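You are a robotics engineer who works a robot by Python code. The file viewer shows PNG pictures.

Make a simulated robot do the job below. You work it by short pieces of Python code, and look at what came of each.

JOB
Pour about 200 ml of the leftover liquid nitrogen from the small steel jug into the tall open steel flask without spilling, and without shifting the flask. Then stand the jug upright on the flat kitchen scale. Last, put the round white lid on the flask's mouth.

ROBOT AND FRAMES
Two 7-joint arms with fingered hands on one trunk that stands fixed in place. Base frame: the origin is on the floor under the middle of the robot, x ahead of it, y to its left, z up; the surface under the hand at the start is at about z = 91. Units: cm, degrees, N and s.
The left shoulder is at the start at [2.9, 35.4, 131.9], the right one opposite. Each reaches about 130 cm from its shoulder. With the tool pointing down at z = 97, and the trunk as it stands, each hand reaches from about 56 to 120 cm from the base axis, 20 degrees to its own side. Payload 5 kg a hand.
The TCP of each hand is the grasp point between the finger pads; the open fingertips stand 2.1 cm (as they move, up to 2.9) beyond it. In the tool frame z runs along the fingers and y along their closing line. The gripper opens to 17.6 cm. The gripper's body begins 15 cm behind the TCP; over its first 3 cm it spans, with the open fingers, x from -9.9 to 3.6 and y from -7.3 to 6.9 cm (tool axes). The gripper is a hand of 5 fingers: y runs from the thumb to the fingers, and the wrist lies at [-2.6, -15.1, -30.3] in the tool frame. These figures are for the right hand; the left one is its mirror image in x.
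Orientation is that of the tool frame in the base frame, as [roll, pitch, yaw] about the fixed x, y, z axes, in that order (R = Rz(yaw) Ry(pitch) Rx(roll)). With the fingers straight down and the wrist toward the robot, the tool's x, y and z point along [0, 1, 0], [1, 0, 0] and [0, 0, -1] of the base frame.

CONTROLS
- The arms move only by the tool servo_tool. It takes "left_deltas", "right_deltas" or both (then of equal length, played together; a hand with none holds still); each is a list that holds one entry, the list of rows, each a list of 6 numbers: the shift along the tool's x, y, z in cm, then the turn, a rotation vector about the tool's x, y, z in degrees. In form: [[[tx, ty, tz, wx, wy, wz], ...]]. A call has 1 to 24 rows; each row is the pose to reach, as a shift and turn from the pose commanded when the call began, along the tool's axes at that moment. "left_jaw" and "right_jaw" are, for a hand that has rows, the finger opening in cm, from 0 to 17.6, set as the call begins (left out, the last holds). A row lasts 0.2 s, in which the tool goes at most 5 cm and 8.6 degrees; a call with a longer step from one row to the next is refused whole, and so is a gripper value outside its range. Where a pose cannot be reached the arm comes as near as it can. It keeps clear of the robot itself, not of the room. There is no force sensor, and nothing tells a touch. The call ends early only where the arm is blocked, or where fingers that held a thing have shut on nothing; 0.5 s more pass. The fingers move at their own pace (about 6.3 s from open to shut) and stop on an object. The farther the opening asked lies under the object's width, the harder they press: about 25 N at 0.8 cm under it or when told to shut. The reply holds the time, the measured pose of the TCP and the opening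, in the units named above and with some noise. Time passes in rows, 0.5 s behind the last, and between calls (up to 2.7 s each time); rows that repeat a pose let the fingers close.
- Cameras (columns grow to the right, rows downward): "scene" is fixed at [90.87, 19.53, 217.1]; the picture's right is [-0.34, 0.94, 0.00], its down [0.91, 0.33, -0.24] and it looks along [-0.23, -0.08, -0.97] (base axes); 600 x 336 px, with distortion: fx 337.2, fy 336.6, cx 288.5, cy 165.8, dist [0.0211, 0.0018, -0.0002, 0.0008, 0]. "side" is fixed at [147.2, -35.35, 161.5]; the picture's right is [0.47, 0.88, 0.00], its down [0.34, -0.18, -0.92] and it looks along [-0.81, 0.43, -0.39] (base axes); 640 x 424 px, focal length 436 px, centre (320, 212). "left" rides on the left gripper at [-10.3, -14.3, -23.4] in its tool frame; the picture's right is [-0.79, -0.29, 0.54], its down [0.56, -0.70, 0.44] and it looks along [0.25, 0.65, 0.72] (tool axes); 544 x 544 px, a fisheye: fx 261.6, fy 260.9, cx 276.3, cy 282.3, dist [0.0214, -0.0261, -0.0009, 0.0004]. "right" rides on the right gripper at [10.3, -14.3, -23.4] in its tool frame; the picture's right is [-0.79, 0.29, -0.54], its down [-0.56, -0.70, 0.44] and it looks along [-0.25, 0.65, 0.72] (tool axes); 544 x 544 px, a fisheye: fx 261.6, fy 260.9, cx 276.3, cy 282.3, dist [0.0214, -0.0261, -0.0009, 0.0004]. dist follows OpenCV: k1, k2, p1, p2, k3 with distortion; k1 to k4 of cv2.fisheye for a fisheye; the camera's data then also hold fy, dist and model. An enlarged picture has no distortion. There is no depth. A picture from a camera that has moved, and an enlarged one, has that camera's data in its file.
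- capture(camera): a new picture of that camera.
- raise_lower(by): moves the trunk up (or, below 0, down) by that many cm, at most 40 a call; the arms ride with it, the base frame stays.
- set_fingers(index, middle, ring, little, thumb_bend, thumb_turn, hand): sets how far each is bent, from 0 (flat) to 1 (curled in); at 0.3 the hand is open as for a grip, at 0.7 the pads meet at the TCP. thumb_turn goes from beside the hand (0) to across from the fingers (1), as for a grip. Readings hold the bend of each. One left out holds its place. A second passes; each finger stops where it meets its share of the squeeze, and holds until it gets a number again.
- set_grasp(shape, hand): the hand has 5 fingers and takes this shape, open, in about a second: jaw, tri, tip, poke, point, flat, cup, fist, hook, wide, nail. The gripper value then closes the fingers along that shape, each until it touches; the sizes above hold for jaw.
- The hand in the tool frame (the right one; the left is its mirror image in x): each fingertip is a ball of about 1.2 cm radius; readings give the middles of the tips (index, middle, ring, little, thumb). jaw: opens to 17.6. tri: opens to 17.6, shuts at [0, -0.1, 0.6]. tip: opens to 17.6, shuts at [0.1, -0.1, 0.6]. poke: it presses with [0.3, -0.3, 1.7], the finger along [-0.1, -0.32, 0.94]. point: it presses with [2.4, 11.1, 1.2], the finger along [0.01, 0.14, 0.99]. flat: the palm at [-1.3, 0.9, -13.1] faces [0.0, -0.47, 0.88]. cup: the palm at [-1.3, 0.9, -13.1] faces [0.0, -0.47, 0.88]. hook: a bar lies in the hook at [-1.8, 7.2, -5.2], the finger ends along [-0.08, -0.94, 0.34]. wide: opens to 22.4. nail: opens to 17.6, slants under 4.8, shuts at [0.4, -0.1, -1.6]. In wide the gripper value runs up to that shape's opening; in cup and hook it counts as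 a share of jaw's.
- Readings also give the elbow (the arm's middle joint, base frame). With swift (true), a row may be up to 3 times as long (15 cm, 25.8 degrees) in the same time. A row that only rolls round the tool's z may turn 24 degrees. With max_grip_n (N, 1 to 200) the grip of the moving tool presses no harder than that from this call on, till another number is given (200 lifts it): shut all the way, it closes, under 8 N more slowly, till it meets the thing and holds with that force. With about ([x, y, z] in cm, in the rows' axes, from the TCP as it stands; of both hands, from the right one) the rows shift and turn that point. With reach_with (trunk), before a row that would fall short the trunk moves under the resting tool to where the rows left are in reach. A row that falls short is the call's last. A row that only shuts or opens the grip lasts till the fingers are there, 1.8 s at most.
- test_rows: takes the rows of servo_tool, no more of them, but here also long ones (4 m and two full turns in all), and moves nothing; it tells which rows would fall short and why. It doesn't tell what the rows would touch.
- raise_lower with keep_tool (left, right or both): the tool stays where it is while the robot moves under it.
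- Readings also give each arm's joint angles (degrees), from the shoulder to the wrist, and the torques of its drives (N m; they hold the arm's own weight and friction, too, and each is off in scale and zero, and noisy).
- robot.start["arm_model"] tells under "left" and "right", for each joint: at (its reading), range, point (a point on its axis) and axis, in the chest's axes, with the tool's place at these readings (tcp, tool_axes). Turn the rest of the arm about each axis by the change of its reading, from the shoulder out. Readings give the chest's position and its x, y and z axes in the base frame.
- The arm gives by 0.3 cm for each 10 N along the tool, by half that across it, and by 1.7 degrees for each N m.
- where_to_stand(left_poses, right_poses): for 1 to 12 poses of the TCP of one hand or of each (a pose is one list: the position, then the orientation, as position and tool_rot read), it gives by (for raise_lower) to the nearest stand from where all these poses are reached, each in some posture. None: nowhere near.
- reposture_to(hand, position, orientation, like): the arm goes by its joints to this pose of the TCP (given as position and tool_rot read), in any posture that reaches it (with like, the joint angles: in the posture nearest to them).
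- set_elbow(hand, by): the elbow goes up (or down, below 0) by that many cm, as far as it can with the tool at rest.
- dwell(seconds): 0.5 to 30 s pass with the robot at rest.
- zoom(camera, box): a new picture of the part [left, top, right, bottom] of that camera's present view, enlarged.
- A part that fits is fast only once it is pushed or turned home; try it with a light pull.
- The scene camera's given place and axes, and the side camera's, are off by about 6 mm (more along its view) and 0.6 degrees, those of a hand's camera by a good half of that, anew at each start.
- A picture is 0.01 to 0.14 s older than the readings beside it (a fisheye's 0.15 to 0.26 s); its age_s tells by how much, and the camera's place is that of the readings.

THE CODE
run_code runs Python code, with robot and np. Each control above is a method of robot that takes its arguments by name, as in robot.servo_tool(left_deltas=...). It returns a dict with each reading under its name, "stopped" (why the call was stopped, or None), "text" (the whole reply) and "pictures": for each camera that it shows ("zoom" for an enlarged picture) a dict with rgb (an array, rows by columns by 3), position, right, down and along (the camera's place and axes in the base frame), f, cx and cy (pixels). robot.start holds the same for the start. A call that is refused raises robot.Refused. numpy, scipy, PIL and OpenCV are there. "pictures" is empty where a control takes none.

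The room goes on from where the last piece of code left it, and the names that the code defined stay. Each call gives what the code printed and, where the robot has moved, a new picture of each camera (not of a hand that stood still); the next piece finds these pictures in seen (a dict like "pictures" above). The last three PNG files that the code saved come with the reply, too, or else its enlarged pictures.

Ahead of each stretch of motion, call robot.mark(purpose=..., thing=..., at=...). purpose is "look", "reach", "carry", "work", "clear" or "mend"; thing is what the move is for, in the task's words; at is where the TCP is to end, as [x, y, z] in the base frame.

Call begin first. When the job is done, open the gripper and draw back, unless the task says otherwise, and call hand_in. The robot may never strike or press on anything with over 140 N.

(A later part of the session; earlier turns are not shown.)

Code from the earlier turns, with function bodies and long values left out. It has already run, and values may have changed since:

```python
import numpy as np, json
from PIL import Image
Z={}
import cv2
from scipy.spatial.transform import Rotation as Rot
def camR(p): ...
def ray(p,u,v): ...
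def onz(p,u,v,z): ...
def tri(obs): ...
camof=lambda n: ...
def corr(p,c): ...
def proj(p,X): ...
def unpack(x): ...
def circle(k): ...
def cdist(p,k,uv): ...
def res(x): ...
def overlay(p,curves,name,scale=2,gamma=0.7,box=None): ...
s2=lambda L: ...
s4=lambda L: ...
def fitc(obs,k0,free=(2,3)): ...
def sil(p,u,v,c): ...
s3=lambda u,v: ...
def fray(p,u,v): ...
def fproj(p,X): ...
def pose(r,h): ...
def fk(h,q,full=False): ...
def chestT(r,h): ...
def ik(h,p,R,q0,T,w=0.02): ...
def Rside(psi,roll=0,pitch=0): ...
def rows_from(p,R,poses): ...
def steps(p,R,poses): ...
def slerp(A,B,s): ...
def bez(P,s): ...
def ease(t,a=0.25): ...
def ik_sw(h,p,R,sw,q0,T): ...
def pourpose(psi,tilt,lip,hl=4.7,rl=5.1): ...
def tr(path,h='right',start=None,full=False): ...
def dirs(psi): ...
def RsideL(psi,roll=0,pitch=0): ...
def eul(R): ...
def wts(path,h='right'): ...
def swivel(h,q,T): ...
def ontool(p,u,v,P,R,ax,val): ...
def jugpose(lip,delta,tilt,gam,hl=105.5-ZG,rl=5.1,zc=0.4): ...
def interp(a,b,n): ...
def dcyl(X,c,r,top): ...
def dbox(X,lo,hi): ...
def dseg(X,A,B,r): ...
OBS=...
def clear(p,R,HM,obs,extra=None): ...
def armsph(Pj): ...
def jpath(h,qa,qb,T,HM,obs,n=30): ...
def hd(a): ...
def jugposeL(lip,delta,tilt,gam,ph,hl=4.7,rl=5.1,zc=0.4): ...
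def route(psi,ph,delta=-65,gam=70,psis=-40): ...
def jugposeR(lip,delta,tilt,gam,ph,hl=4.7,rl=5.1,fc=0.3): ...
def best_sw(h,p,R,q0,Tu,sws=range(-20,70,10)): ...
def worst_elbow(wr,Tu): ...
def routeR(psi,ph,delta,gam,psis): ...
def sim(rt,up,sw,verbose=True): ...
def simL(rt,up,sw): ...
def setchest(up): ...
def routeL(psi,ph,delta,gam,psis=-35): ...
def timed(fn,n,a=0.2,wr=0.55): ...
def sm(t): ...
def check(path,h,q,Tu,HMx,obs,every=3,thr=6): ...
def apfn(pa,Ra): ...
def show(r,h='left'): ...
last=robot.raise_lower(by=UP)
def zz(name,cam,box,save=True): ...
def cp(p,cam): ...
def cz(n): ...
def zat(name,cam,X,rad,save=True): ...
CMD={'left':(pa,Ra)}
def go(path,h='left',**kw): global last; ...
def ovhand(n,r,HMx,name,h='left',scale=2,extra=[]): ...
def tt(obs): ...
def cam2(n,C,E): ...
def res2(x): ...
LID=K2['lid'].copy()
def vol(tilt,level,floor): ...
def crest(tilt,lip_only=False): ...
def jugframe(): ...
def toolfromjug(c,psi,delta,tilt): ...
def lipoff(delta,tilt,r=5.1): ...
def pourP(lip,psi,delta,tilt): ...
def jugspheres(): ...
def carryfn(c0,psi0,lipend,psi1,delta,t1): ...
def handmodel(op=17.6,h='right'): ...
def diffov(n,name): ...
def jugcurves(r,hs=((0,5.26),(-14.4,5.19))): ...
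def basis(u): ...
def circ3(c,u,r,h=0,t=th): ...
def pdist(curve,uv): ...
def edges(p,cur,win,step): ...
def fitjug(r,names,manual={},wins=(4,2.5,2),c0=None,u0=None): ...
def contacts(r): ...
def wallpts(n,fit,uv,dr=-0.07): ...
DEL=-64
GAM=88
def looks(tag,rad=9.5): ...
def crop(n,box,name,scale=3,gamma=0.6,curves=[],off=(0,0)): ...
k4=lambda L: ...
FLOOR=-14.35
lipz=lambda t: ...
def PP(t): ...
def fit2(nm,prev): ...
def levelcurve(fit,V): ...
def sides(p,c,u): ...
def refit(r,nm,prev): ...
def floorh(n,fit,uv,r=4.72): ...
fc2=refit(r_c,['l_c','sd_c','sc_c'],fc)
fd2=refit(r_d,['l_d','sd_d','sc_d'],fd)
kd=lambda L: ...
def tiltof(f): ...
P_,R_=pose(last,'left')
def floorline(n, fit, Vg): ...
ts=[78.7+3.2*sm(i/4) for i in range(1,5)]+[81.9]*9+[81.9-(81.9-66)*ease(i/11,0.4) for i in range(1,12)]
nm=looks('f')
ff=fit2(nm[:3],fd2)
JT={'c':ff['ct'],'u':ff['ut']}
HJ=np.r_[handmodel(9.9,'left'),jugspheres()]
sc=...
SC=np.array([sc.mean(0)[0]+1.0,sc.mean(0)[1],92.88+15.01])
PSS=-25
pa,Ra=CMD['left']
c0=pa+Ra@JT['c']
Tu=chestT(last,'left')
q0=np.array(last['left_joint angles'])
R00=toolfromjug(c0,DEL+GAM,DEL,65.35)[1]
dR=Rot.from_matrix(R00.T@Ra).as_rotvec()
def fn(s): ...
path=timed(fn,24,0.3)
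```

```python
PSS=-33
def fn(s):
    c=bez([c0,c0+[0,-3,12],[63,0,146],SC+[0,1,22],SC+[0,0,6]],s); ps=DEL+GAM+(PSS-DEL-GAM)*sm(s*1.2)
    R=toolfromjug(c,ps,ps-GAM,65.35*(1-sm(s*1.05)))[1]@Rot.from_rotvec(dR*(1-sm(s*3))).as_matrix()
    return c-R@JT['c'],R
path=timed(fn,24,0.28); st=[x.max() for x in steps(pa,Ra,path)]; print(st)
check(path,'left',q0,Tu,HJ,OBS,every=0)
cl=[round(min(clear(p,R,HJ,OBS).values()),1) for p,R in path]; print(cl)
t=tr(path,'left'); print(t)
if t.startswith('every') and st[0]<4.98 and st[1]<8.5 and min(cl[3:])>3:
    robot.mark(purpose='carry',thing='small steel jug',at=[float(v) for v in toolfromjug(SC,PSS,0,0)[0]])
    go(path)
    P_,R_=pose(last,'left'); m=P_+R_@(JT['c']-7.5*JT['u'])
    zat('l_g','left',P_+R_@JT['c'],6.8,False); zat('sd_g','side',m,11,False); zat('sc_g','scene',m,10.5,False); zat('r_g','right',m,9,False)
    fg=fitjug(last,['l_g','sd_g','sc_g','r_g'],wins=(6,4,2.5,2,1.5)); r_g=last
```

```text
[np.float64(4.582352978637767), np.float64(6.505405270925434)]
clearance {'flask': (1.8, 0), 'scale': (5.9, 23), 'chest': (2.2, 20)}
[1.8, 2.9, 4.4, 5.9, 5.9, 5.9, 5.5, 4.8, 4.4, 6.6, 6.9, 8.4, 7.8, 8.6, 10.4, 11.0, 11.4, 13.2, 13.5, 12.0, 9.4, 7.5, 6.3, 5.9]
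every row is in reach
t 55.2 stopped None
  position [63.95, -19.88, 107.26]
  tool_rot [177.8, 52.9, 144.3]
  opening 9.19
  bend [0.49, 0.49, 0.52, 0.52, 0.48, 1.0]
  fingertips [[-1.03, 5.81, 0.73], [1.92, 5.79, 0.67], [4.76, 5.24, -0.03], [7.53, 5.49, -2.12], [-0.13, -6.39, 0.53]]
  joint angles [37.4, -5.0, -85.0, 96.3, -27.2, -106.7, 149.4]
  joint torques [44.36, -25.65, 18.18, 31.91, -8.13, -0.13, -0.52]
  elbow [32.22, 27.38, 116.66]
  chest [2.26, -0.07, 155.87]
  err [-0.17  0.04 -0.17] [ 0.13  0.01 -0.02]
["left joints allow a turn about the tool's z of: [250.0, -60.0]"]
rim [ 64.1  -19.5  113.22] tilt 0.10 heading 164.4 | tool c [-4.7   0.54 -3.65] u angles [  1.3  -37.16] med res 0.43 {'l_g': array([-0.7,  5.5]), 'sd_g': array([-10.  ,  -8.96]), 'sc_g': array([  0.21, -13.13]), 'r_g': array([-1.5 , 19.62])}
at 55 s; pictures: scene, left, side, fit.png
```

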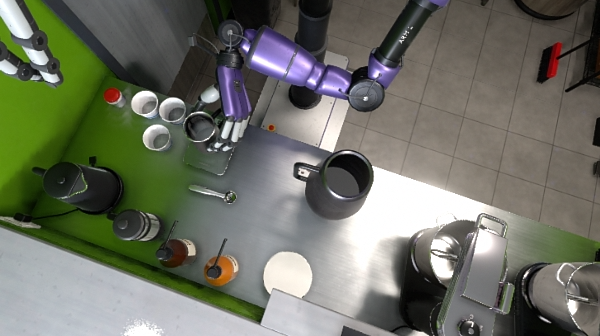

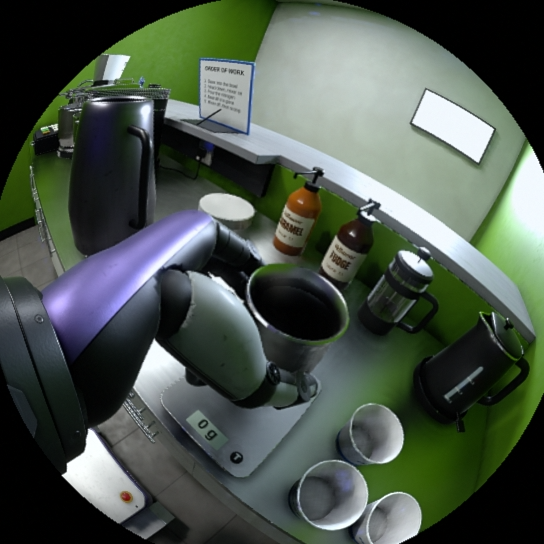

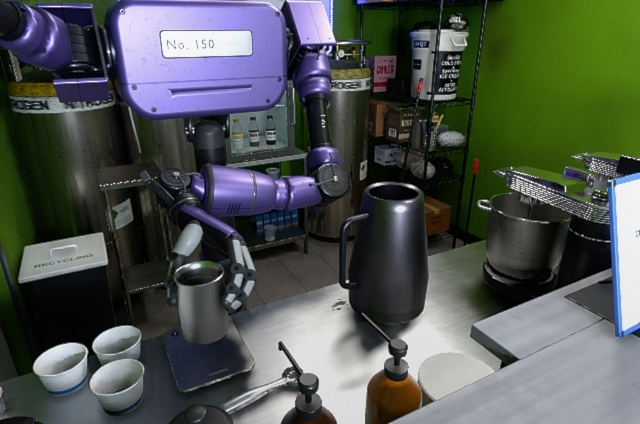

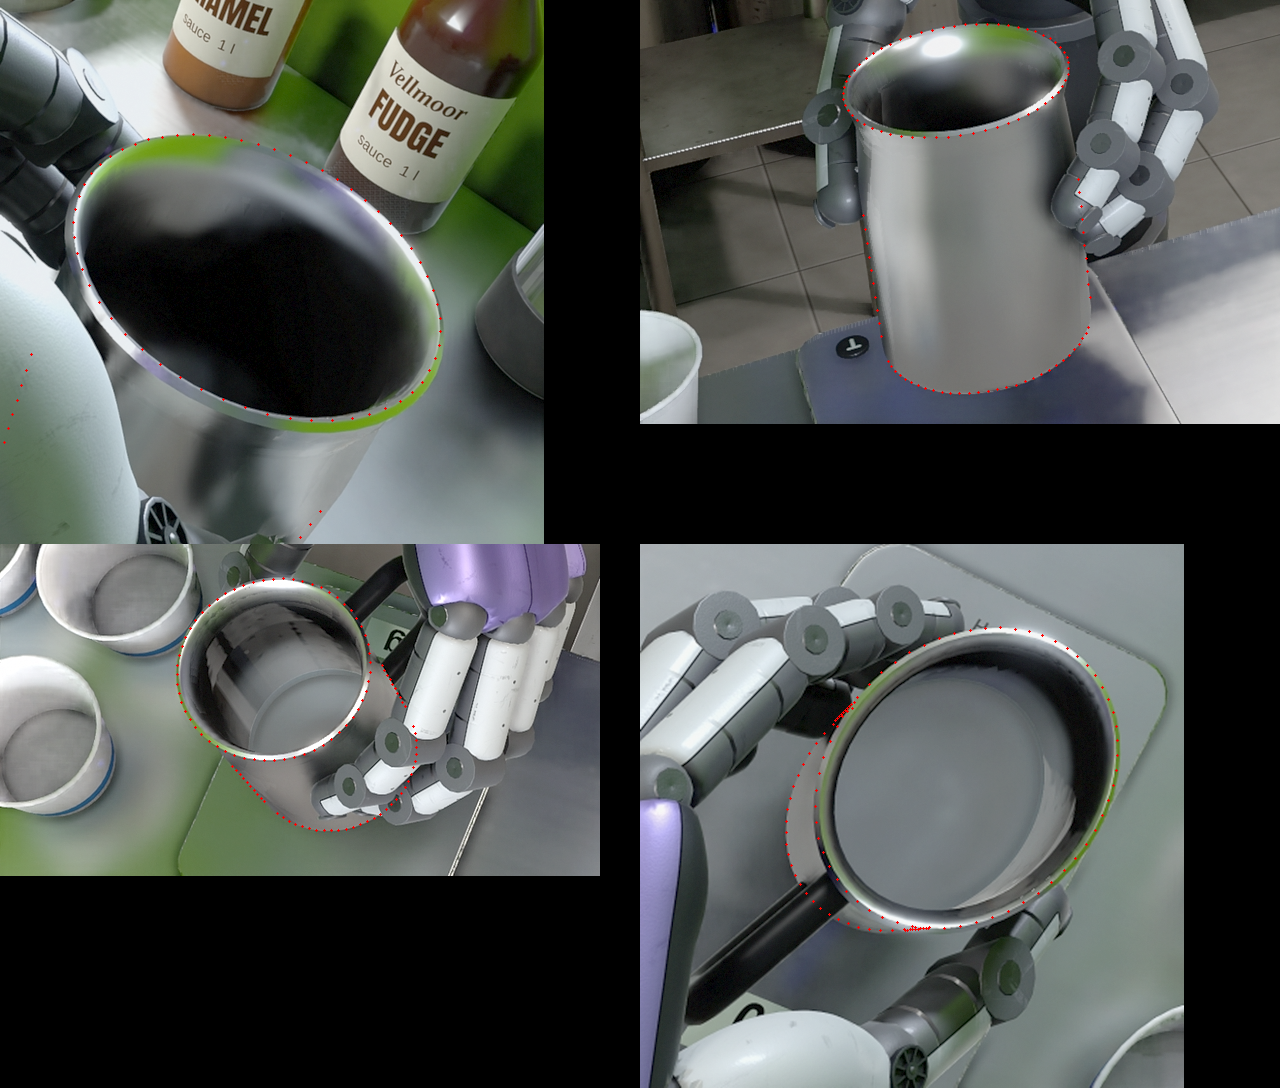

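```python
CMD['left']=pose(last,'left'); pa,Ra=CMD['left']; c0=pa+Ra@JT['c']; print(c0)
fg=fitjug(last,['sd_g','sc_g','r_g'],wins=(6,4,2.5,2,1.5))
dz=SC[2]-0.08-(c0[2]+fg['c'][2])/2; print(dz)
tg=pa+[0,0,dz]
path=[(pa+(tg-pa)*(1-(1-sm(i/11))**1.3),Ra) for i in range(1,12)]
t=tr(path,'left'); print(t)
if t.startswith('every') and -6.2<dz<-5.5:
    go(path)
    zat('l_disp','left',[54,-20,92.9],6); zat('sd_set','side',[SC[0],SC[1],98],12)
```

```text
[ 63.44 -19.91 113.72]
rim [ 64.23 -19.41 113.24] tilt 0.27 heading 151.8 | tool c [-4.74  0.69 -3.62] u angles [  1.3  -37.33] med res 0.40 {'sd_g': array([-12.48,  -9.58]), 'sc_g': array([ -0.23, -15.77]), 'r_g': array([-3.06, 25.65])}
-5.670530455290603
every row is in reach
t 57.8 stopped None
  position [63.85, -19.8, 101.58]
  tool_rot [177.9, 52.8, 144.3]
  opening 9.17
  bend [0.49, 0.49, 0.53, 0.52, 0.48, 1.0]
  fingertips [[-1.03, 5.81, 0.73], [1.92, 5.79, 0.67], [4.76, 5.24, -0.03], [7.53, 5.49, -2.12], [-0.01, -6.43, 0.65]]
  joint angles [35.1, -4.6, -86.6, 91.4, -28.6, -102.5, 153.2]
  joint torques [42.47, -26.24, 22.01, 32.16, -7.34, -0.58, -0.61]
  elbow [30.52, 27.77, 115.51]
  chest [2.26, -0.07, 155.92]
  err [-0.1   0.08 -0.01] [ 0.01  0.12 -0.08]
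["left joints allow a turn about the tool's z of: [220.0, -60.0]"]
at 58 s; pictures: scene, left, side, fit.png, l_disp.png, sd_set.png
```

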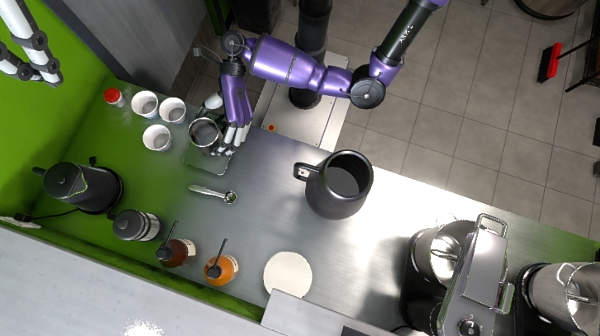

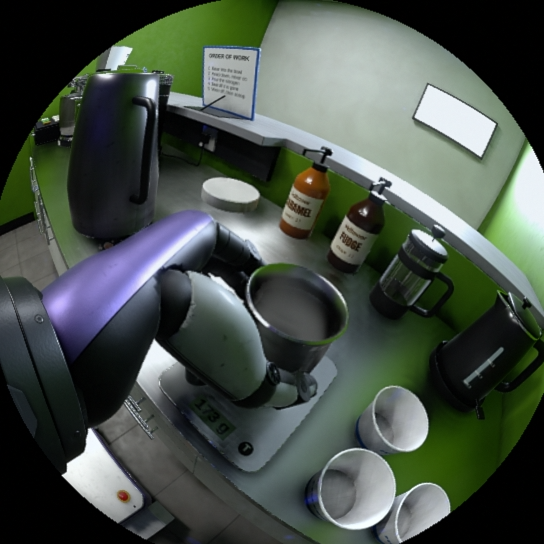

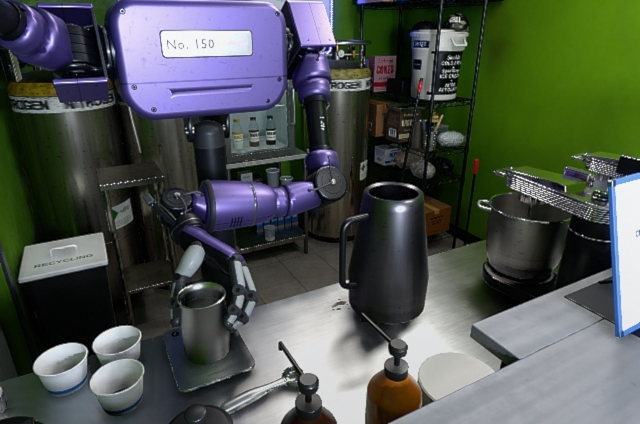

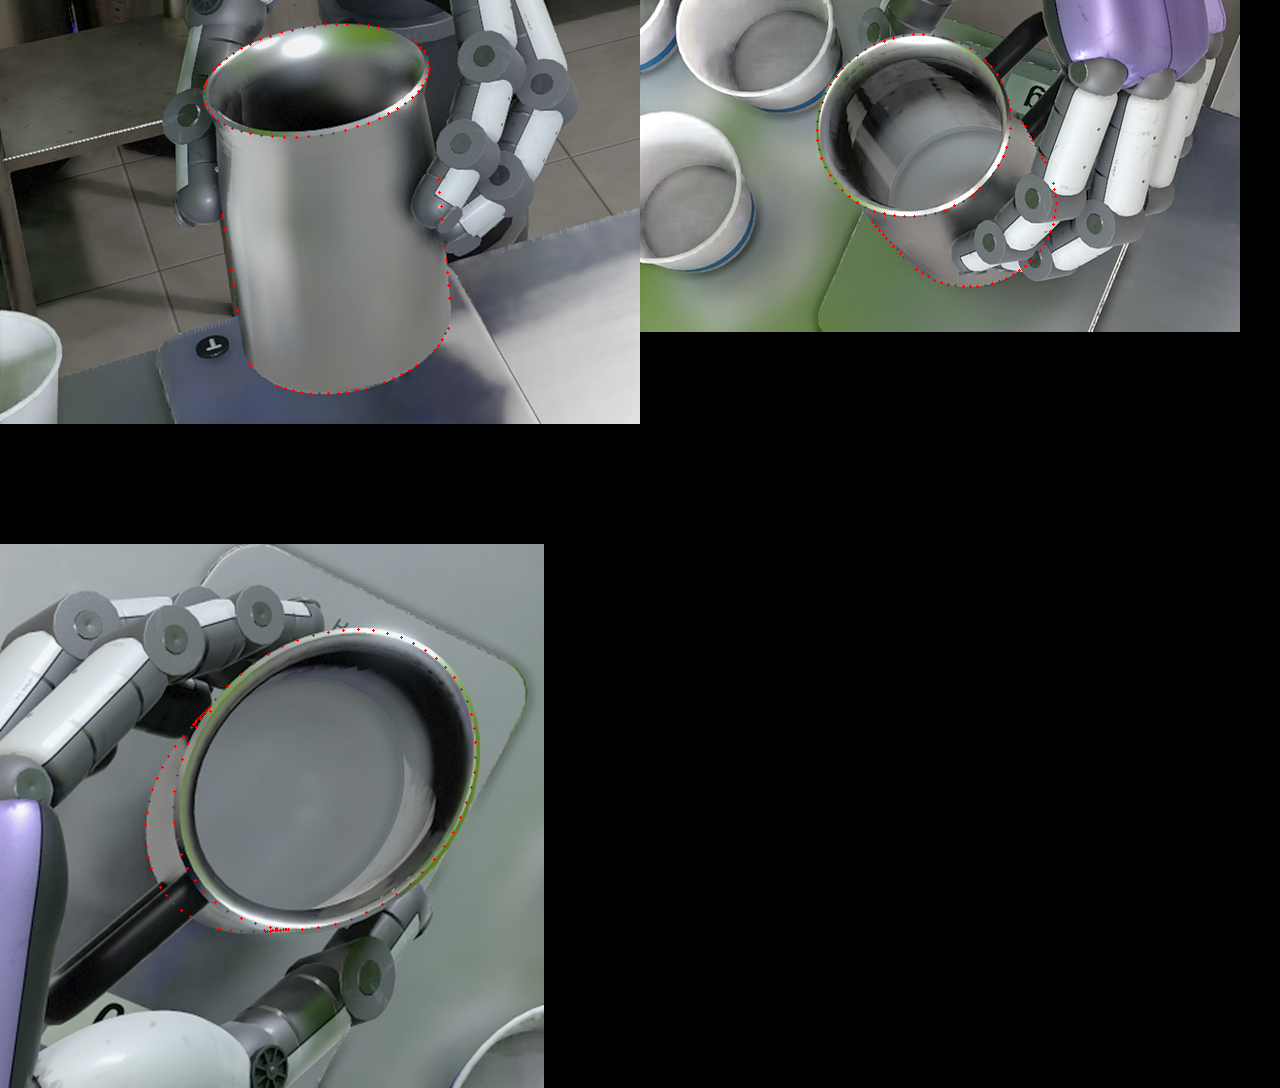

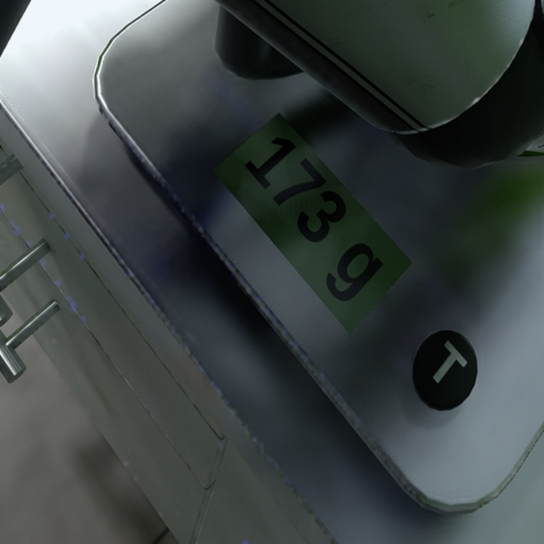

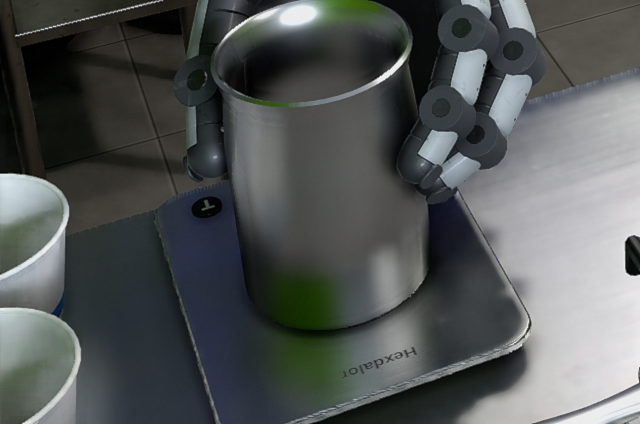

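```python
Tu=chestT(last,'left'); q0=np.array(last['left_joint angles']); Pj=fk('left',q0,True)[2]@Tu[1].T+Tu[0]; print(Pj)
def ovarm(n,name,scale=2):
    p=cz(n); im=cv2.resize((255*(p['rgb']/255.)**0.6).astype(np.uint8),None,fx=scale,fy=scale,interpolation=cv2.INTER_CUBIC)
    d=Pj[4]-Pj[5]; d/=np.linalg.norm(d)
    for k in (0,10,20,30,40):
        X=Pj[5]+d*k; q=(proj(p,X)[0]+.5)*scale; dep=(X-p['position'])@camR(p)[:,2]; cv2.circle(im,(int(q[0]),int(q[1])),int(6*p['f']*scale/dep),(0,255,0),1); cv2.circle(im,(int(q[0]),int(q[1])),2,(255,0,0),-1)
    Image.fromarray(im).save(name)
m=Pj[5]*0.62+Pj[3]*0.38
zat('sd_arm','side',m,24,False); ovarm('sd_arm','o1.png'); zat('sc_arm','scene',m,20,False); ovarm('sc_arm','o2.png')
zat('l_lid2','left',[101,21,101],15)
```

```text
[[  4.35  27.07 155.7 ]
 [  4.37  35.65 155.7 ]
 [ 12.76  34.42 143.36]
 [ 32.37  27.92 114.93]
 [ 34.27  12.9  113.68]
 [ 33.92 -18.21 117.43]
 [ 38.7  -17.37 114.86]]
at 58 s; pictures: o1.png, o2.png, l_lid2.png
```

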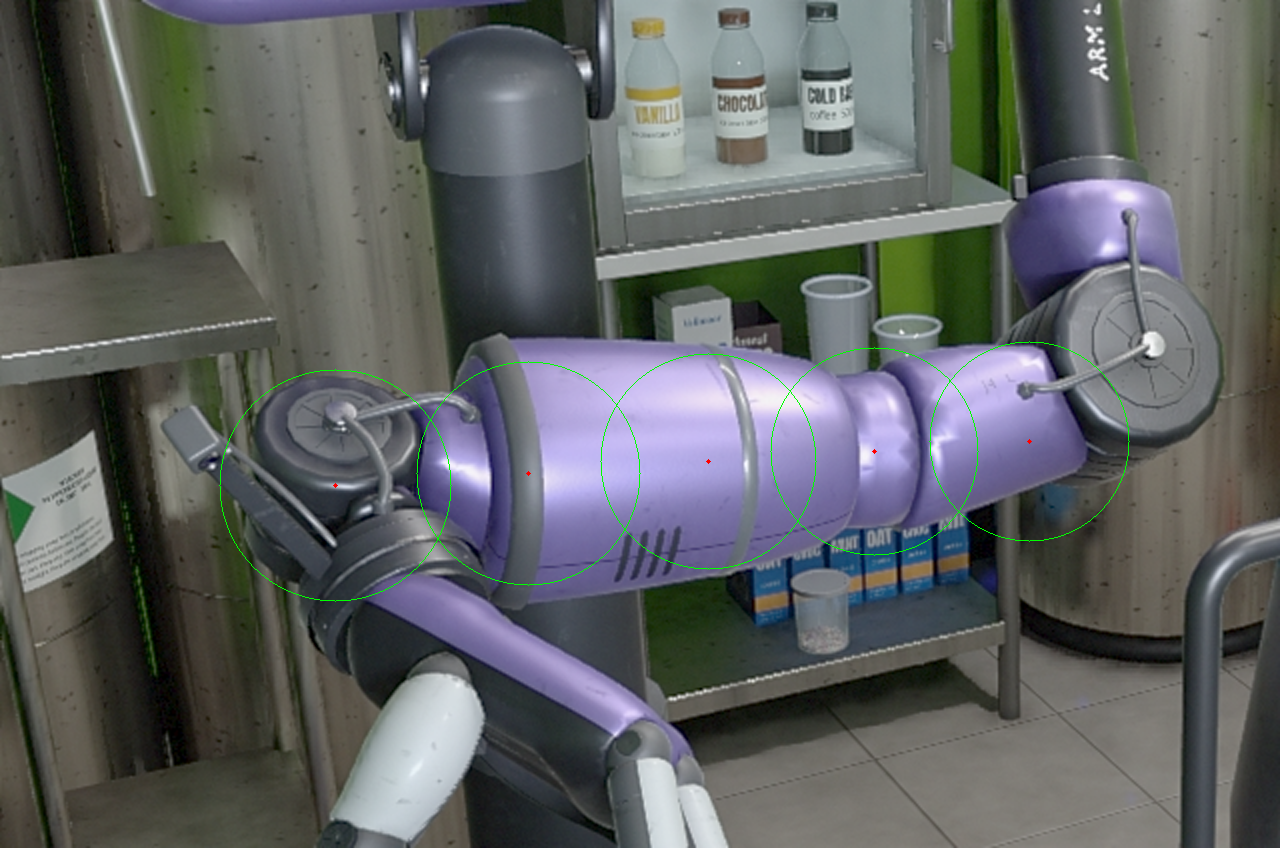

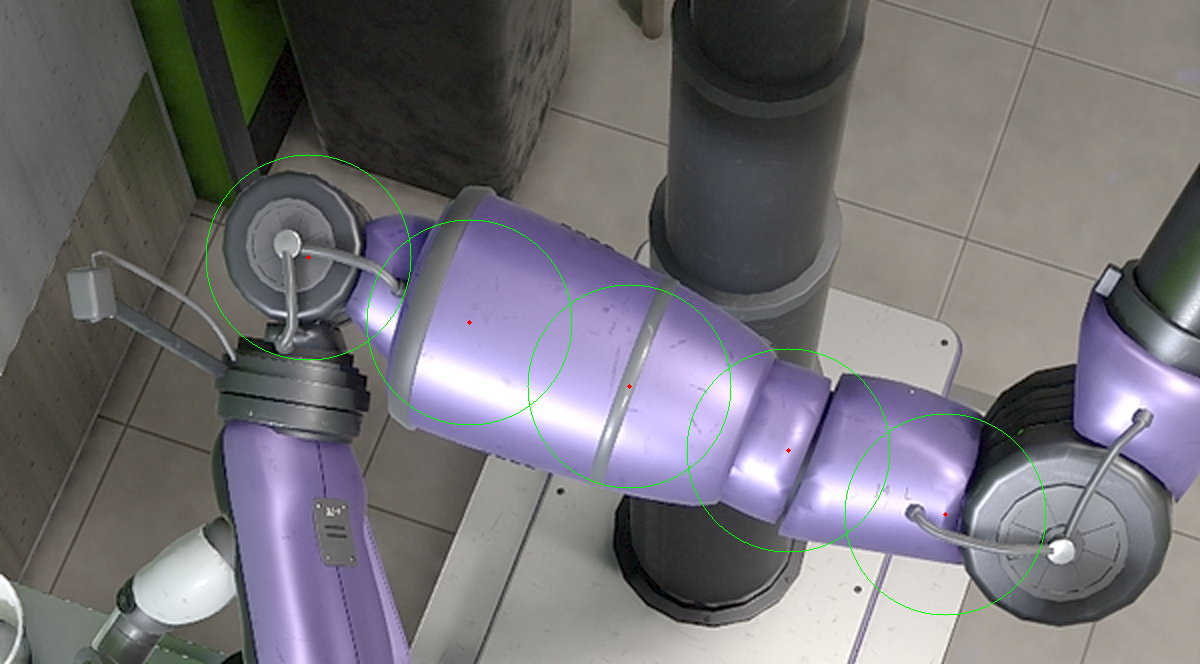

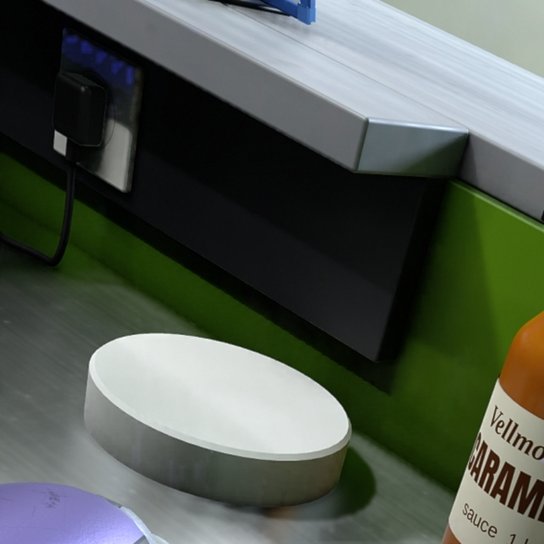

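```python
def armsph(Pj):
    d=Pj[4]-Pj[5]; d/=np.linalg.norm(d)
    return np.array([list(Pj[3])+[7.0]]+[list(Pj[5]+d*k)+[r] for k,r in ((9,7.5),(12,7.2),(15,6.9),(18,6.6),(21,6.3),(24,5.9),(27,5.4),(30,4.7),(34,5.3),(38,5.6),(42,5.6))]+[list(Pj[3]+(Pj[1]-Pj[3])*t)+[5.5] for t in (.2,.4)])
_hm=handmodel
def handmodel(op=17.6,h='right'):
    M=_hm(op,h); M[-1,3]=2.6; M[-4:-1,3]=[4.9,5.2,6.2]; sg=1 if h=='right' else -1
    return np.r_[M,[[sg*6,-13,-24.5,2.2],[sg*3.5,-12,-25,2.2]]]
print('ledge top corner',tri([(cz('r_lid'),421,70),(cz('sc_lid'),227,221),(cz('l_lid2'),368,121)]),'bottom',tri([(cz('r_lid'),419,108),(cz('l_lid2'),356,172)]))
print('panel corner',tri([(cz('r_lid'),487,191),(cz('l_lid2'),376,360)]))
print('lid',fitc({'l_lid2':[(88,366),(100,395),(150,428),(220,454),(290,461),(335,452),(352,428),(325,391),(260,353),(170,333),(115,341)]},LID,(0,1)))
TR=chestT(last,'right'); TLn=chestT(last,'left')
names=('flask','fhandle','ledge','bottles','mixer','wall','sign'); O2={k:OBS[k] for k in names}
def lidpose(h,psi,ph,z=93.9):
    R=RsideL(psi,0,ph) if h=='left' else Rside(psi,0,ph)
    return np.array([LID[0],LID[1],z])+0.3*hd(psi),R
for h in ('left','right'):
    Hm=handmodel(20.5,h)
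    for psi in range(-180,180,15):
        o=[]
        for ph in (65,72,80,90,100,110):
            c=clear(*lidpose(h,psi,ph),Hm,O2); k=min(c,key=c.get)
            if c[k]>0.8: p,R=lidpose(h,psi,ph); o.append((ph,round(c[k],1),k,(p+R@[2.6 if h=='left' else -2.6,-15.1,-30.3]).round(0).tolist()))
        if o: print(h,psi,o)
```

```text
ledge top corner (array([102.34,  20.04, 112.08]), [0.05, 0.18, 0.22]) bottom (array([102.44,  19.96, 109.39]), [0.09, 0.09])
panel corner (array([109.33,  19.85,  97.62]), [0.06, 0.06])
lid (array([99.74, 24.09, 94.09,  8.57]), 2.63)
left -15 [(65, 3.0, 'sign', [81.0, 13.0, 120.0]), (72, 1.8, 'ledge', [84.0, 12.0, 122.0])]
left 0 [(65, 1.9, 'bottles', [84.0, 8.0, 120.0]), (72, 0.9, 'bottles', [87.0, 8.0, 122.0])]
left 15 [(65, 1.2, 'bottles', [89.0, 5.0, 120.0]), (72, 1.7, 'bottles', [92.0, 6.0, 122.0]), (80, 1.0, 'ledge', [96.0, 7.0, 123.0])]
right -15 [(65, 2.8, 'sign', [89.0, 42.0, 120.0])]
right 0 [(65, 3.8, 'bottles', [84.0, 39.0, 120.0]), (72, 3.4, 'sign', [87.0, 39.0, 122.0])]
right 15 [(65, 2.3, 'flask', [81.0, 34.0, 120.0]), (72, 2.3, 'ledge', [84.0, 35.0, 122.0])]
right 30 [(72, 1.2, 'ledge', [81.0, 31.0, 122.0])]
at 58 s; pictures: none, as the robot has not moved
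```

```python
OBS['sign']=lambda X:dbox(X,[104,28,112],[125,60,143]); O2={k:OBS[k] for k in names}
Hm=handmodel(20.5,'left')
for dup in (0,-10,-20):
  Tu2=(TLn[0]+[0,0,dup],TLn[1])
  for psi,ph in ((-10,72),(0,72),(10,70),(18,70)):
    p,R=lidpose('left',psi,ph); q=np.array([60,0,-60,40,-20,-70,100.]); o=[]
    for sw in (-30,0,30,60,90,110,130,145):
        q,m,el,wr,e=ik_sw('left',p,R,sw,q,Tu2); A=armsph(fk('left',q,True)[2]@Tu2[1].T+Tu2[0])
        c=min((OBS[k](A[:,:3])-A[:,3]).min() for k in ('flask','fhandle','bottles'))
        o.append(f"{sw}:c{c:.1f}/m{m:.0f}"+('!' if e>0.1 else ''))
        if sw==130: qq=q.copy()
    print(dup,psi,ph,'D=%.1f'%np.linalg.norm(wr-Tu2[0]-[0,35.4,0]),o,qq.round(0),{k:round(v,1) for k,v in clear(p,R,Hm,O2).items() if v<4})
```

```text
0 -10 72 D=91.1 ['-30:c-3.6/m-0', '0:c-5.3/m11', '30:c-6.3/m21', '60:c-5.8/m27', '90:c-1.9/m30', '110:c0.6/m27', '130:c3.1/m13', '145:c4.6/m-1'] [  84.    0. -134.   47.   75.  -68.  149.] {'ledge': 2.3, 'bottles': 1.4}
0 0 72 D=93.9 ['-30:c-1.6/m0', '0:c-3.1/m9', '30:c-3.9/m17', '60:c-3.5/m22', '90:c-0.2/m23', '110:c2.0/m21', '130:c4.2/m13', '145:c5.7/m-1'] [  81.   -5. -134.   35.   81.  -73.  149.] {'ledge': 3.2, 'bottles': 0.9}
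0 10 70 D=96.3 ['-30:c1.6/m3', '0:c1.0/m7', '30:c1.0/m10', '60:c1.0/m12', '90:c2.2/m13', '110:c3.3/m12', '130:c4.4/m11', '145:c5.3/m-3'] [  74.  -12. -135.   15.   86.  -78.  147.] {'bottles': 1.2}
0 18 70 D=96.4 ['-30:c3.4/m7!', '0:c3.4/m7!', '30:c3.4/m7!', '60:c3.4/m7!', '90:c3.7/m7!', '110:c3.8/m7!', '130:c3.8/m7!', '145:c3.8/m7!'] [  70.  -14. -101.    9.   53.  -84.  148.] {'ledge': 3.5, 'bottles': 1.4}
-10 -10 72 D=87.9 ['-30:c-4.3/m-3', '0:c-5.4/m11', '30:c-8.3/m17', '60:c-8.5/m18', '90:c-3.9/m25', '110:c-0.7/m27', '130:c2.2/m14', '145:c4.0/m1'] [  93.    4. -133.   57.   77.  -73.  149.] {'ledge': 2.3, 'bottles': 1.4}
-10 0 72 D=90.8 ['-30:c-3.2/m-3', '0:c-5.8/m9', '30:c-6.0/m15', '60:c-7.0/m15', '90:c-2.7/m22', '110:c0.4/m23', '130:c3.3/m15', '145:c5.2/m1'] [  91.   -0. -132.   48.   82.  -78.  151.] {'ledge': 3.2, 'bottles': 0.9}
-10 10 70 D=93.2 ['-30:c-2.3/m-2', '0:c-6.0/m7', '30:c-5.1/m14', '60:c-5.6/m14', '90:c-1.8/m20', '110:c0.9/m19', '130:c3.7/m15', '145:c5.5/m1'] [  88.   -5. -132.   39.   85.  -83.  155.] {'bottles': 1.2}
-10 18 70 D=95.8 ['-30:c-0.7/m0', '0:c-2.3/m6', '30:c-2.0/m11', '60:c-2.9/m14', '90:c0.2/m15', '110:c1.9/m14', '130:c3.7/m12', '145:c5.0/m-0'] [  83.  -11. -133.   22.   89.  -87.  152.] {'ledge': 3.5, 'bottles': 1.4}
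-20 -10 72 D=85.7 ['-30:c-3.6/m-5', '0:c-5.6/m10', '30:c-9.6/m9', '60:c-11.5/m10', '90:c-6.0/m19', '110:c-2.1/m28', '130:c0.9/m16', '145:c2.9/m3'] [ 101.    6. -131.   63.   80.  -76.  147.] {'ledge': 2.3, 'bottles': 1.4}
-20 0 72 D=88.7 ['-30:c-2.4/m-5', '0:c-6.2/m8', '30:c-8.1/m6', '60:c-10.5/m7', '90:c-5.1/m15', '110:c-1.2/m24', '130:c1.8/m17', '145:c4.0/m3'] [  99.    2. -130.   55.   84.  -82.  150.] {'ledge': 3.2, 'bottles': 0.9}
-20 10 70 D=91.1 ['-30:c-1.7/m-4', '0:c-5.4/m7', '30:c-6.9/m5', '60:c-10.4/m6', '90:c-4.5/m13', '110:c-1.0/m19', '130:c2.1/m17', '145:c4.3/m3'] [  97.   -2. -130.   47.   87.  -87.  155.] {'bottles': 1.2}
-20 18 70 D=93.7 ['-30:c-1.8/m-3', '0:c-5.6/m6', '30:c-5.0/m5', '60:c-8.5/m6', '90:c-3.4/m11', '110:c-0.6/m17', '130:c2.2/m17', '145:c4.2/m3'] [  93.   -6. -130.   36.   90.  -92.  155.] {'ledge': 3.5, 'bottles': 1.4}
at 58 s; pictures: none, as the robot has not moved
```

```python
OBS['bottles']=lambda X:np.min([dcyl(X,c,4.9,109) for c in [(103.8,2.25),(103.9,-13.95)]]+[dcyl(X,c,2.0,116.6) for c in [(103.8,2.25),(103.9,-13.95)]]+[dcyl(X,(99.9,-29.2),5.5,114.5),dcyl(X,(94,-53.2),10,116.5),dseg(X,[93.8,2.05,114.25],[103.8,2.25,114.9],0.6),dseg(X,[93.9,-14,114.5],[104,-14,115],0.6)],0)
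O2={k:OBS[k] for k in names}
JS=SC.copy(); ha=hd(PSS+191)
JUG={'jug':lambda X:dcyl(X,JS,5.3,108.1),'jhandle':lambda X:np.minimum(dseg(X,JS+10*ha-[0,0,3.5],JS+10*ha-[0,0,11],0.8),dseg(X,JS+10*ha-[0,0,3.2],JS-[0,0,3.2],0.8))}
pa,Ra=pose(last,'left'); HW=handmodel(23.5,'left')
out=(pa+[1,1,15],RsideL(-30,0,48))
pth=timed(lambda s:(bez([pa,pa+[-1,0.6,8],out[0]],s),slerp(Ra,out[1],sm(s))),9,0.35)
qo=check(pth,'left',q0,Tu,HW,{**OBS,**JUG}); print(tr(pth,'left'))
LPSI,LPH=0,72
GL,RL=lidpose('left',LPSI,LPH); print({k:round(v,1) for k,v in clear(GL,RL,handmodel(21,'left'),O2).items()})
for off,psi in (([-7,0,16],0),([-8,-3,24],-8),([-10,-6,30],-10)):
  for sw in (125,135):
    q,m,el,wr,e=ik_sw('left',GL+off,RsideL(psi,0,LPH),sw,np.array([85,0,-134,50,80,-72,149.]),Tu)
    a,b=jpath('left',qo,q,Tu,HW,{**OBS,**JUG}); print(off,sw,q.round(0),round(m),el.round(0),a,{k:v for k,v in b.items() if v<9})
```

```text
2 [ 63.5 -19.5 105.5] [  36.   -5.  -85.   95.  -27. -107.  149.] 0.0 [ 33.  27. 116.] [ 34. -18. 122.]
5 [ 64.  -19.  112.8] [  36.  -11.  -74.   98.  -27. -115.  135.] 0.0 [ 33.  23. 117.] [ 37. -20. 133.]
8 [ 64.8 -18.8 116.6] [  32.  -15.  -67.   99.  -34. -115.  124.] 0.0 [ 30.  19. 116.] [ 38. -21. 137.]
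clearance {'counter': (5.2, 0), 'cups': (2.5, 0), 'scale': (5.4, 0), 'chest': (0.9, 8), 'jug': (3.5, 0), 'jhandle': (3.5, 0)}
every row is in reach
{'flask': 9.2, 'fhandle': 15.3, 'ledge': 3.2, 'bottles': 3.3, 'mixer': 18.9, 'wall': 74.2, 'sign': 6.2}
[-7, 0, 16] 125 [  98.    8. -127.   70.   78.  -85.  161.] 11 [ 54.  39. 160.] {'dev': 15.9, 'sink': 10.8, 'len': 70, 'rot': 78} {'counter': 4.8, 'flask': 3.6, 'fhandle': 4.7, 'cups': 4.6, 'scale': 3.1, 'bottles': 6.7, 'ledge': 7.3, 'chest': 0.9, 'jug': -5.6, 'jhandle': -1.2}
[-7, 0, 16] 135 [ 103.    4. -136.   70.   86.  -79.  162.] 10 [ 54.  36. 163.] {'dev': 17.9, 'sink': 12.8, 'len': 77, 'rot': 89} {'counter': 2.9, 'flask': 3.3, 'fhandle': 4.2, 'cups': 2.1, 'scale': 1.2, 'bottles': 6.9, 'ledge': 7.3, 'chest': 0.9, 'jug': -6.8, 'jhandle': -1.9}
[-8, -3, 24] 125 [ 105.   10. -125.   78.   78.  -85.  157.] 15 [ 53.  41. 166.] {'dev': 12.8, 'sink': 11.2, 'len': 64, 'rot': 75} {'flask': 4.6, 'fhandle': 6.1, 'cups': 8.0, 'bottles': 4.6, 'ledge': 6.8, 'chest': 0.9, 'sign': 8.3, 'jug': -3.5, 'jhandle': 0.9}
[-8, -3, 24] 135 [ 110.    6. -134.   78.   86.  -79.  158.] 13 [ 52.  38. 170.] {'dev': 14.2, 'sink': 13.0, 'len': 71, 'rot': 86} {'flask': 5.1, 'fhandle': 5.7, 'cups': 5.7, 'scale': 7.4, 'bottles': 4.8, 'ledge': 6.9, 'chest': 0.9, 'sign': 8.3, 'jug': -5.0, 'jhandle': -1.1}
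[-10, -6, 30] 125 [ 110.    9. -123.   82.   81.  -88.  156.] 16 [ 52.  40. 170.] {'dev': 10.8, 'sink': 7.0, 'len': 60, 'rot': 74} {'flask': 5.2, 'fhandle': 7.5, 'bottles': 3.4, 'chest': 0.9, 'jug': -2.0, 'jhandle': 2.7}
[-10, -6, 30] 135 [ 115.    5. -132.   82.   88.  -81.  157.] 15 [ 51.  37. 174.] {'dev': 11.7, 'sink': 8.7, 'len': 66, 'rot': 85} {'flask': 6.3, 'fhandle': 7.2, 'cups': 8.6, 'bottles': 3.8, 'chest': 0.9, 'jug': -3.6, 'jhandle': 0.6}
at 58 s; pictures: scene, side
```

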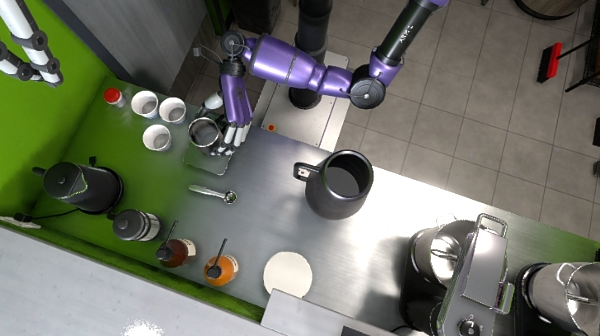

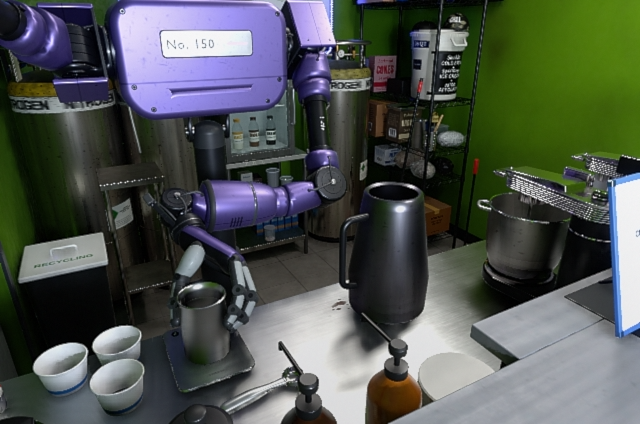

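```python
mid=(np.array([89.5,17,121.0]),RsideL(-8,0,70))
def fn(s): return bez([pa,pa+[-2,1,19],[68,-14,127],[82,2,124],mid[0]],s),slerp(Ra,mid[1],sm((s-0.03)/0.97))
pth=timed(fn,22,0.25); st=[x.max() for x in steps(pa,Ra,pth)]; print(st)
qm=check(pth,'left',q0,Tu,HW,{**OBS,**JUG}); t=tr(pth,'left'); print(t)
# worst case over elbow places
wc=99
for p,R in pth[8::3]+pth[-1:]:
    q=qm.copy()
    for sw in (90,60,30,0):
        q,m,el,wr,e=ik_sw('left',p,R,sw,q,Tu); A=armsph(fk('left',q,True)[2]@Tu[1].T+Tu[0]); wc=min(wc,min((OBS[k](A[:,:3])-A[:,3]).min() for k in ('flask','fhandle')))
print('worst arm clearance',wc)
if t.startswith('every') and wc>3 and st[0]<5:
    robot.mark(purpose='clear',thing='small steel jug',at=[float(v) for v in pa])
    last=robot.set_grasp(shape='wide',hand='left'); show(last)
    zat('sd_rel','side',[SC[0],SC[1],100],16); zat('l_disp','left',[54,-20,92.9],6)
```

```text
[np.float64(3.7400375486879076), np.float64(4.129330621865591)]
2 [ 63.6 -19.6 104.8] [  36.   -5.  -86.   95.  -28. -105.  151.] 0.0 [ 33.  28. 115.] [ 34. -18. 121.]
5 [ 64.2 -17.9 113.9] [  40.   -6.  -80.  102.  -24. -114.  143.] 0.0 [ 36.  27. 118.] [ 35. -18. 131.]
8 [ 68.5 -12.7 121.2] [  29.  -17.  -57.  102.  -42. -115.  114.] 0.0 [ 28.  18. 115.] [ 42. -17. 142.]
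11 [ 74.6  -5.3 123.6] [  31.  -23.  -40.   97.  -48. -115.  100.] 1.2 [ 29.  14. 118.] [ 53. -13. 147.]
14 [ 81.    3.2 123.3] [  37.  -23.  -28.   90.  -49. -115.   94.] 1.7 [ 34.  14. 121.] [ 63.  -7. 149.]
17 [ 86.8  12.  122. ] [  42.  -21.  -20.   83.  -48. -114.   90.] 0.0 [ 38.  17. 123.] [ 72.  -1. 149.]
20 [ 89.3  16.7 121.1] [  44.  -18.  -17.   82.  -46. -112.   89.] 0.0 [ 39.  19. 124.] [ 75.   4. 149.]
clearance {'counter': (5.1, 0), 'flask': (4.7, 16), 'fhandle': (5.4, 12), 'cups': (2.4, 0), 'scale': (5.3, 0), 'chest': (-0.9, 10), 'jug': (3.5, 0), 'jhandle': (3.5, 0)}
left hand would fall short: row 10, 11, 12, 13, 14, 15, 16, 17, 18, 19, 20 (row 10: the arm would meet the robot's body; short by 0.8 cm and 1.0 degrees; another posture of the arm reaches the last pose; with reach_with the robot looks for a place from which the rows are in reach)
worst arm clearance 1.0521936589682328
at 58 s; pictures: scene, side
```

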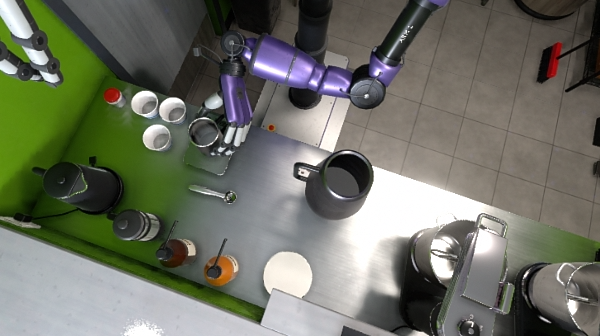

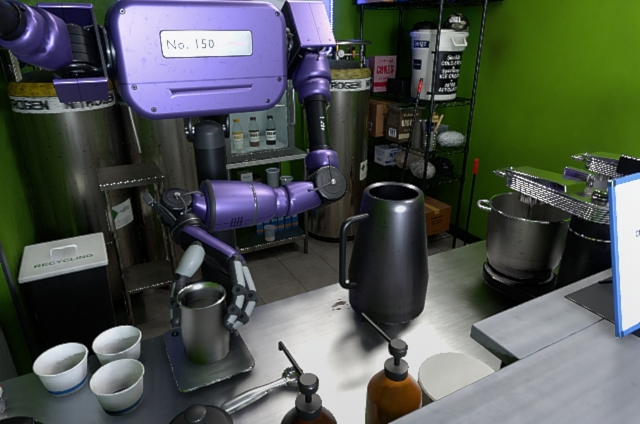

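```python
ends={}
for off,psi in (([-7,0,16],0),([-7,-1,21],-5)):
    ends[tuple(off)]=ik_sw('left',GL+off,RsideL(psi,0,LPH),130,np.array([85,0,-134,50,80,-72,149.]),Tu)[0]
for pos,psi,ph in (([76,-12,120],-35,45),([80,-6,122],-35,50),([82,-2,122],-30,55),([82,-4,124],-45,55),([84,2,122],-25,58)):
    mid=(np.array(pos,float),RsideL(psi,0,ph))
    pth=timed(lambda s:(bez([pa,pa+[-2,1,17],mid[0]+[-9,-8,0],mid[0]],s),slerp(Ra,mid[1],sm(s))),16,0.3)
    print(pos,psi,ph,tr(pth,'left')[:90])
    for sw in (30,50,70):
        q,m,el,wr,e=ik_sw('left',*mid,sw,np.array([45,0,-70,95,-20,-105,140.]),Tu)
        for k_,qe_ in ends.items():
            a,b=jpath('left',q,qe_,Tu,HW,{**OBS,**JUG}); print('    ',sw,round(m),k_,a,{k:v for k,v in b.items() if v<6})
```

```text
[76, -12, 120] -35 45 every row is in reach
     30 10 (-7, 0, 16) {'dev': 17.2, 'sink': 9.2, 'len': 69, 'rot': 81} {'flask': 3.1, 'fhandle': 5.1, 'scale': 5.9, 'jug': -3.6, 'jhandle': 0.7}
     30 10 (-7, -1, 21) {'dev': 14.3, 'sink': 10.0, 'len': 65, 'rot': 78} {'flask': 3.2, 'bottles': 4.8, 'jug': -2.7, 'jhandle': 2.1}
     50 5 (-7, 0, 16) {'dev': 13.9, 'sink': 7.4, 'len': 55, 'rot': 66} {'flask': 2.9, 'fhandle': 4.2, 'jug': -1.9, 'jhandle': 2.9}
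     50 5 (-7, -1, 21) {'dev': 11.9, 'sink': 8.5, 'len': 51, 'rot': 63} {'flask': 2.9, 'fhandle': 5.0, 'bottles': 5.0, 'jug': -1.1, 'jhandle': 4.2}
     70 6 (-7, 0, 16) {'dev': 10.1, 'sink': 4.9, 'len': 47, 'rot': 56} {'flask': 2.9, 'fhandle': 3.3, 'bottles': 5.8, 'jug': 1.4}
     70 6 (-7, -1, 21) {'dev': 9.1, 'sink': 6.3, 'len': 44, 'rot': 52} {'flask': 4.3, 'fhandle': 4.0, 'bottles': 4.7, 'jug': 2.5}
[80, -6, 122] -35 50 every row is in reach
     30 8 (-7, 0, 16) {'dev': 17.9, 'sink': 7.2, 'len': 67, 'rot': 78} {'flask': 2.9, 'fhandle': 5.5, 'bottles': 5.9, 'jug': -2.2, 'jhandle': 2.5}
     30 8 (-7, -1, 21) {'dev': 14.6, 'sink': 7.8, 'len': 64, 'rot': 76} {'flask': 3.0, 'bottles': 4.0, 'jug': -0.9, 'jhandle': 4.2}
     50 5 (-7, 0, 16) {'dev': 14.3, 'sink': 5.9, 'len': 51, 'rot': 63} {'flask': 2.9, 'fhandle': 4.5, 'bottles': 4.5, 'jug': 0.5}
     50 5 (-7, -1, 21) {'dev': 12.0, 'sink': 6.7, 'len': 48, 'rot': 59} {'flask': 3.0, 'fhandle': 5.6, 'bottles': 3.5, 'jug': 2.1}
     70 7 (-7, 0, 16) {'dev': 10.3, 'sink': 3.8, 'len': 42, 'rot': 52} {'flask': 3.0, 'fhandle': 3.6, 'bottles': 3.8, 'jug': 5.6}
     70 7 (-7, -1, 21) {'dev': 9.0, 'sink': 4.9, 'len': 39, 'rot': 48} {'flask': 4.4, 'fhandle': 4.8, 'bottles': 3.7}
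[82, -2, 122] -30 55 every row is in reach
     30 3 (-7, 0, 16) {'dev': 16.8, 'sink': 5.6, 'len': 63, 'rot': 73} {'flask': 2.9, 'bottles': 5.0, 'jug': 0.0, 'jhandle': 5.3}
     30 3 (-7, -1, 21) {'dev': 14.6, 'sink': 6.0, 'len': 60, 'rot': 71} {'flask': 3.0, 'bottles': 2.0, 'jug': 1.9}
     50 1 (-7, 0, 16) {'dev': 13.3, 'sink': 4.5, 'len': 47, 'rot': 56} {'flask': 2.8, 'fhandle': 5.0, 'bottles': 2.4, 'jug': 3.9}
     50 1 (-7, -1, 21) {'dev': 10.8, 'sink': 5.2, 'len': 43, 'rot': 53} {'flask': 2.8, 'bottles': 1.7, 'jug': 5.3}
     70 4 (-7, 0, 16) {'dev': 9.5, 'sink': 2.9, 'len': 38, 'rot': 45} {'flask': 3.1, 'fhandle': 4.2}
     70 4 (-7, -1, 21) {'dev': 8.1, 'sink': 3.8, 'len': 34, 'rot': 41} {'flask': 4.5, 'fhandle': 5.7, 'bottles': 4.9}
[82, -4, 124] -45 55 every row is in reach
     30 11 (-7, 0, 16) {'dev': 19.4, 'sink': 6.3, 'len': 69, 'rot': 79} {'flask': 2.7, 'fhandle': 5.7, 'bottles': 4.7, 'jug': -2.0, 'jhandle': 2.6}
     30 11 (-7, -1, 21) {'dev': 16.4, 'sink': 6.7, 'len': 65, 'rot': 76} {'flask': 2.8, 'bottles': 3.7, 'jug': 0.4, 'jhandle': 5.2}
     50 11 (-7, 0, 16) {'dev': 15.6, 'sink': 5.2, 'len': 52, 'rot': 65} {'flask': 3.5, 'fhandle': 4.9, 'bottles': 3.3, 'jug': 1.5}
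     50 11 (-7, -1, 21) {'dev': 13.1, 'sink': 5.9, 'len': 49, 'rot': 61} {'flask': 3.6, 'bottles': 2.6, 'jug': 3.5}
     70 15 (-7, 0, 16) {'dev': 11.2, 'sink': 3.4, 'len': 42, 'rot': 57} {'flask': 3.3, 'fhandle': 4.6, 'bottles': 2.2}
     70 15 (-7, -1, 21) {'dev': 9.9, 'sink': 4.3, 'len': 38, 'rot': 52} {'flask': 4.7, 'bottles': 2.4}
[84, 2, 122] -25 58 every row is in reach
     30 0 (-7, 0, 16) {'dev': 16.9, 'sink': 4.3, 'len': 60, 'rot': 69} {'flask': 2.8, 'bottles': 2.8, 'jug': 2.9}
     30 0 (-7, -1, 21) {'dev': 15.3, 'sink': 4.7, 'len': 57, 'rot': 67} {'flask': 2.8, 'bottles': 0.3, 'jug': 4.9}
     50 -2 (-7, 0, 16) {'dev': 12.8, 'sink': 3.6, 'len': 44, 'rot': 51} {'flask': 2.8, 'fhandle': 5.6, 'bottles': 3.2}
     50 -2 (-7, -1, 21) {'dev': 10.1, 'sink': 4.2, 'len': 40, 'rot': 49} {'flask': 2.8, 'bottles': 2.7}
     70 2 (-7, 0, 16) {'dev': 9.0, 'sink': 2.2, 'len': 34, 'rot': 39} {'flask': 3.3, 'fhandle': 4.9}
     70 2 (-7, -1, 21) {'dev': 7.5, 'sink': 3.0, 'len': 30, 'rot': 36} {'flask': 4.7, 'bottles': 4.8}
at 58 s; pictures: scene, side
```

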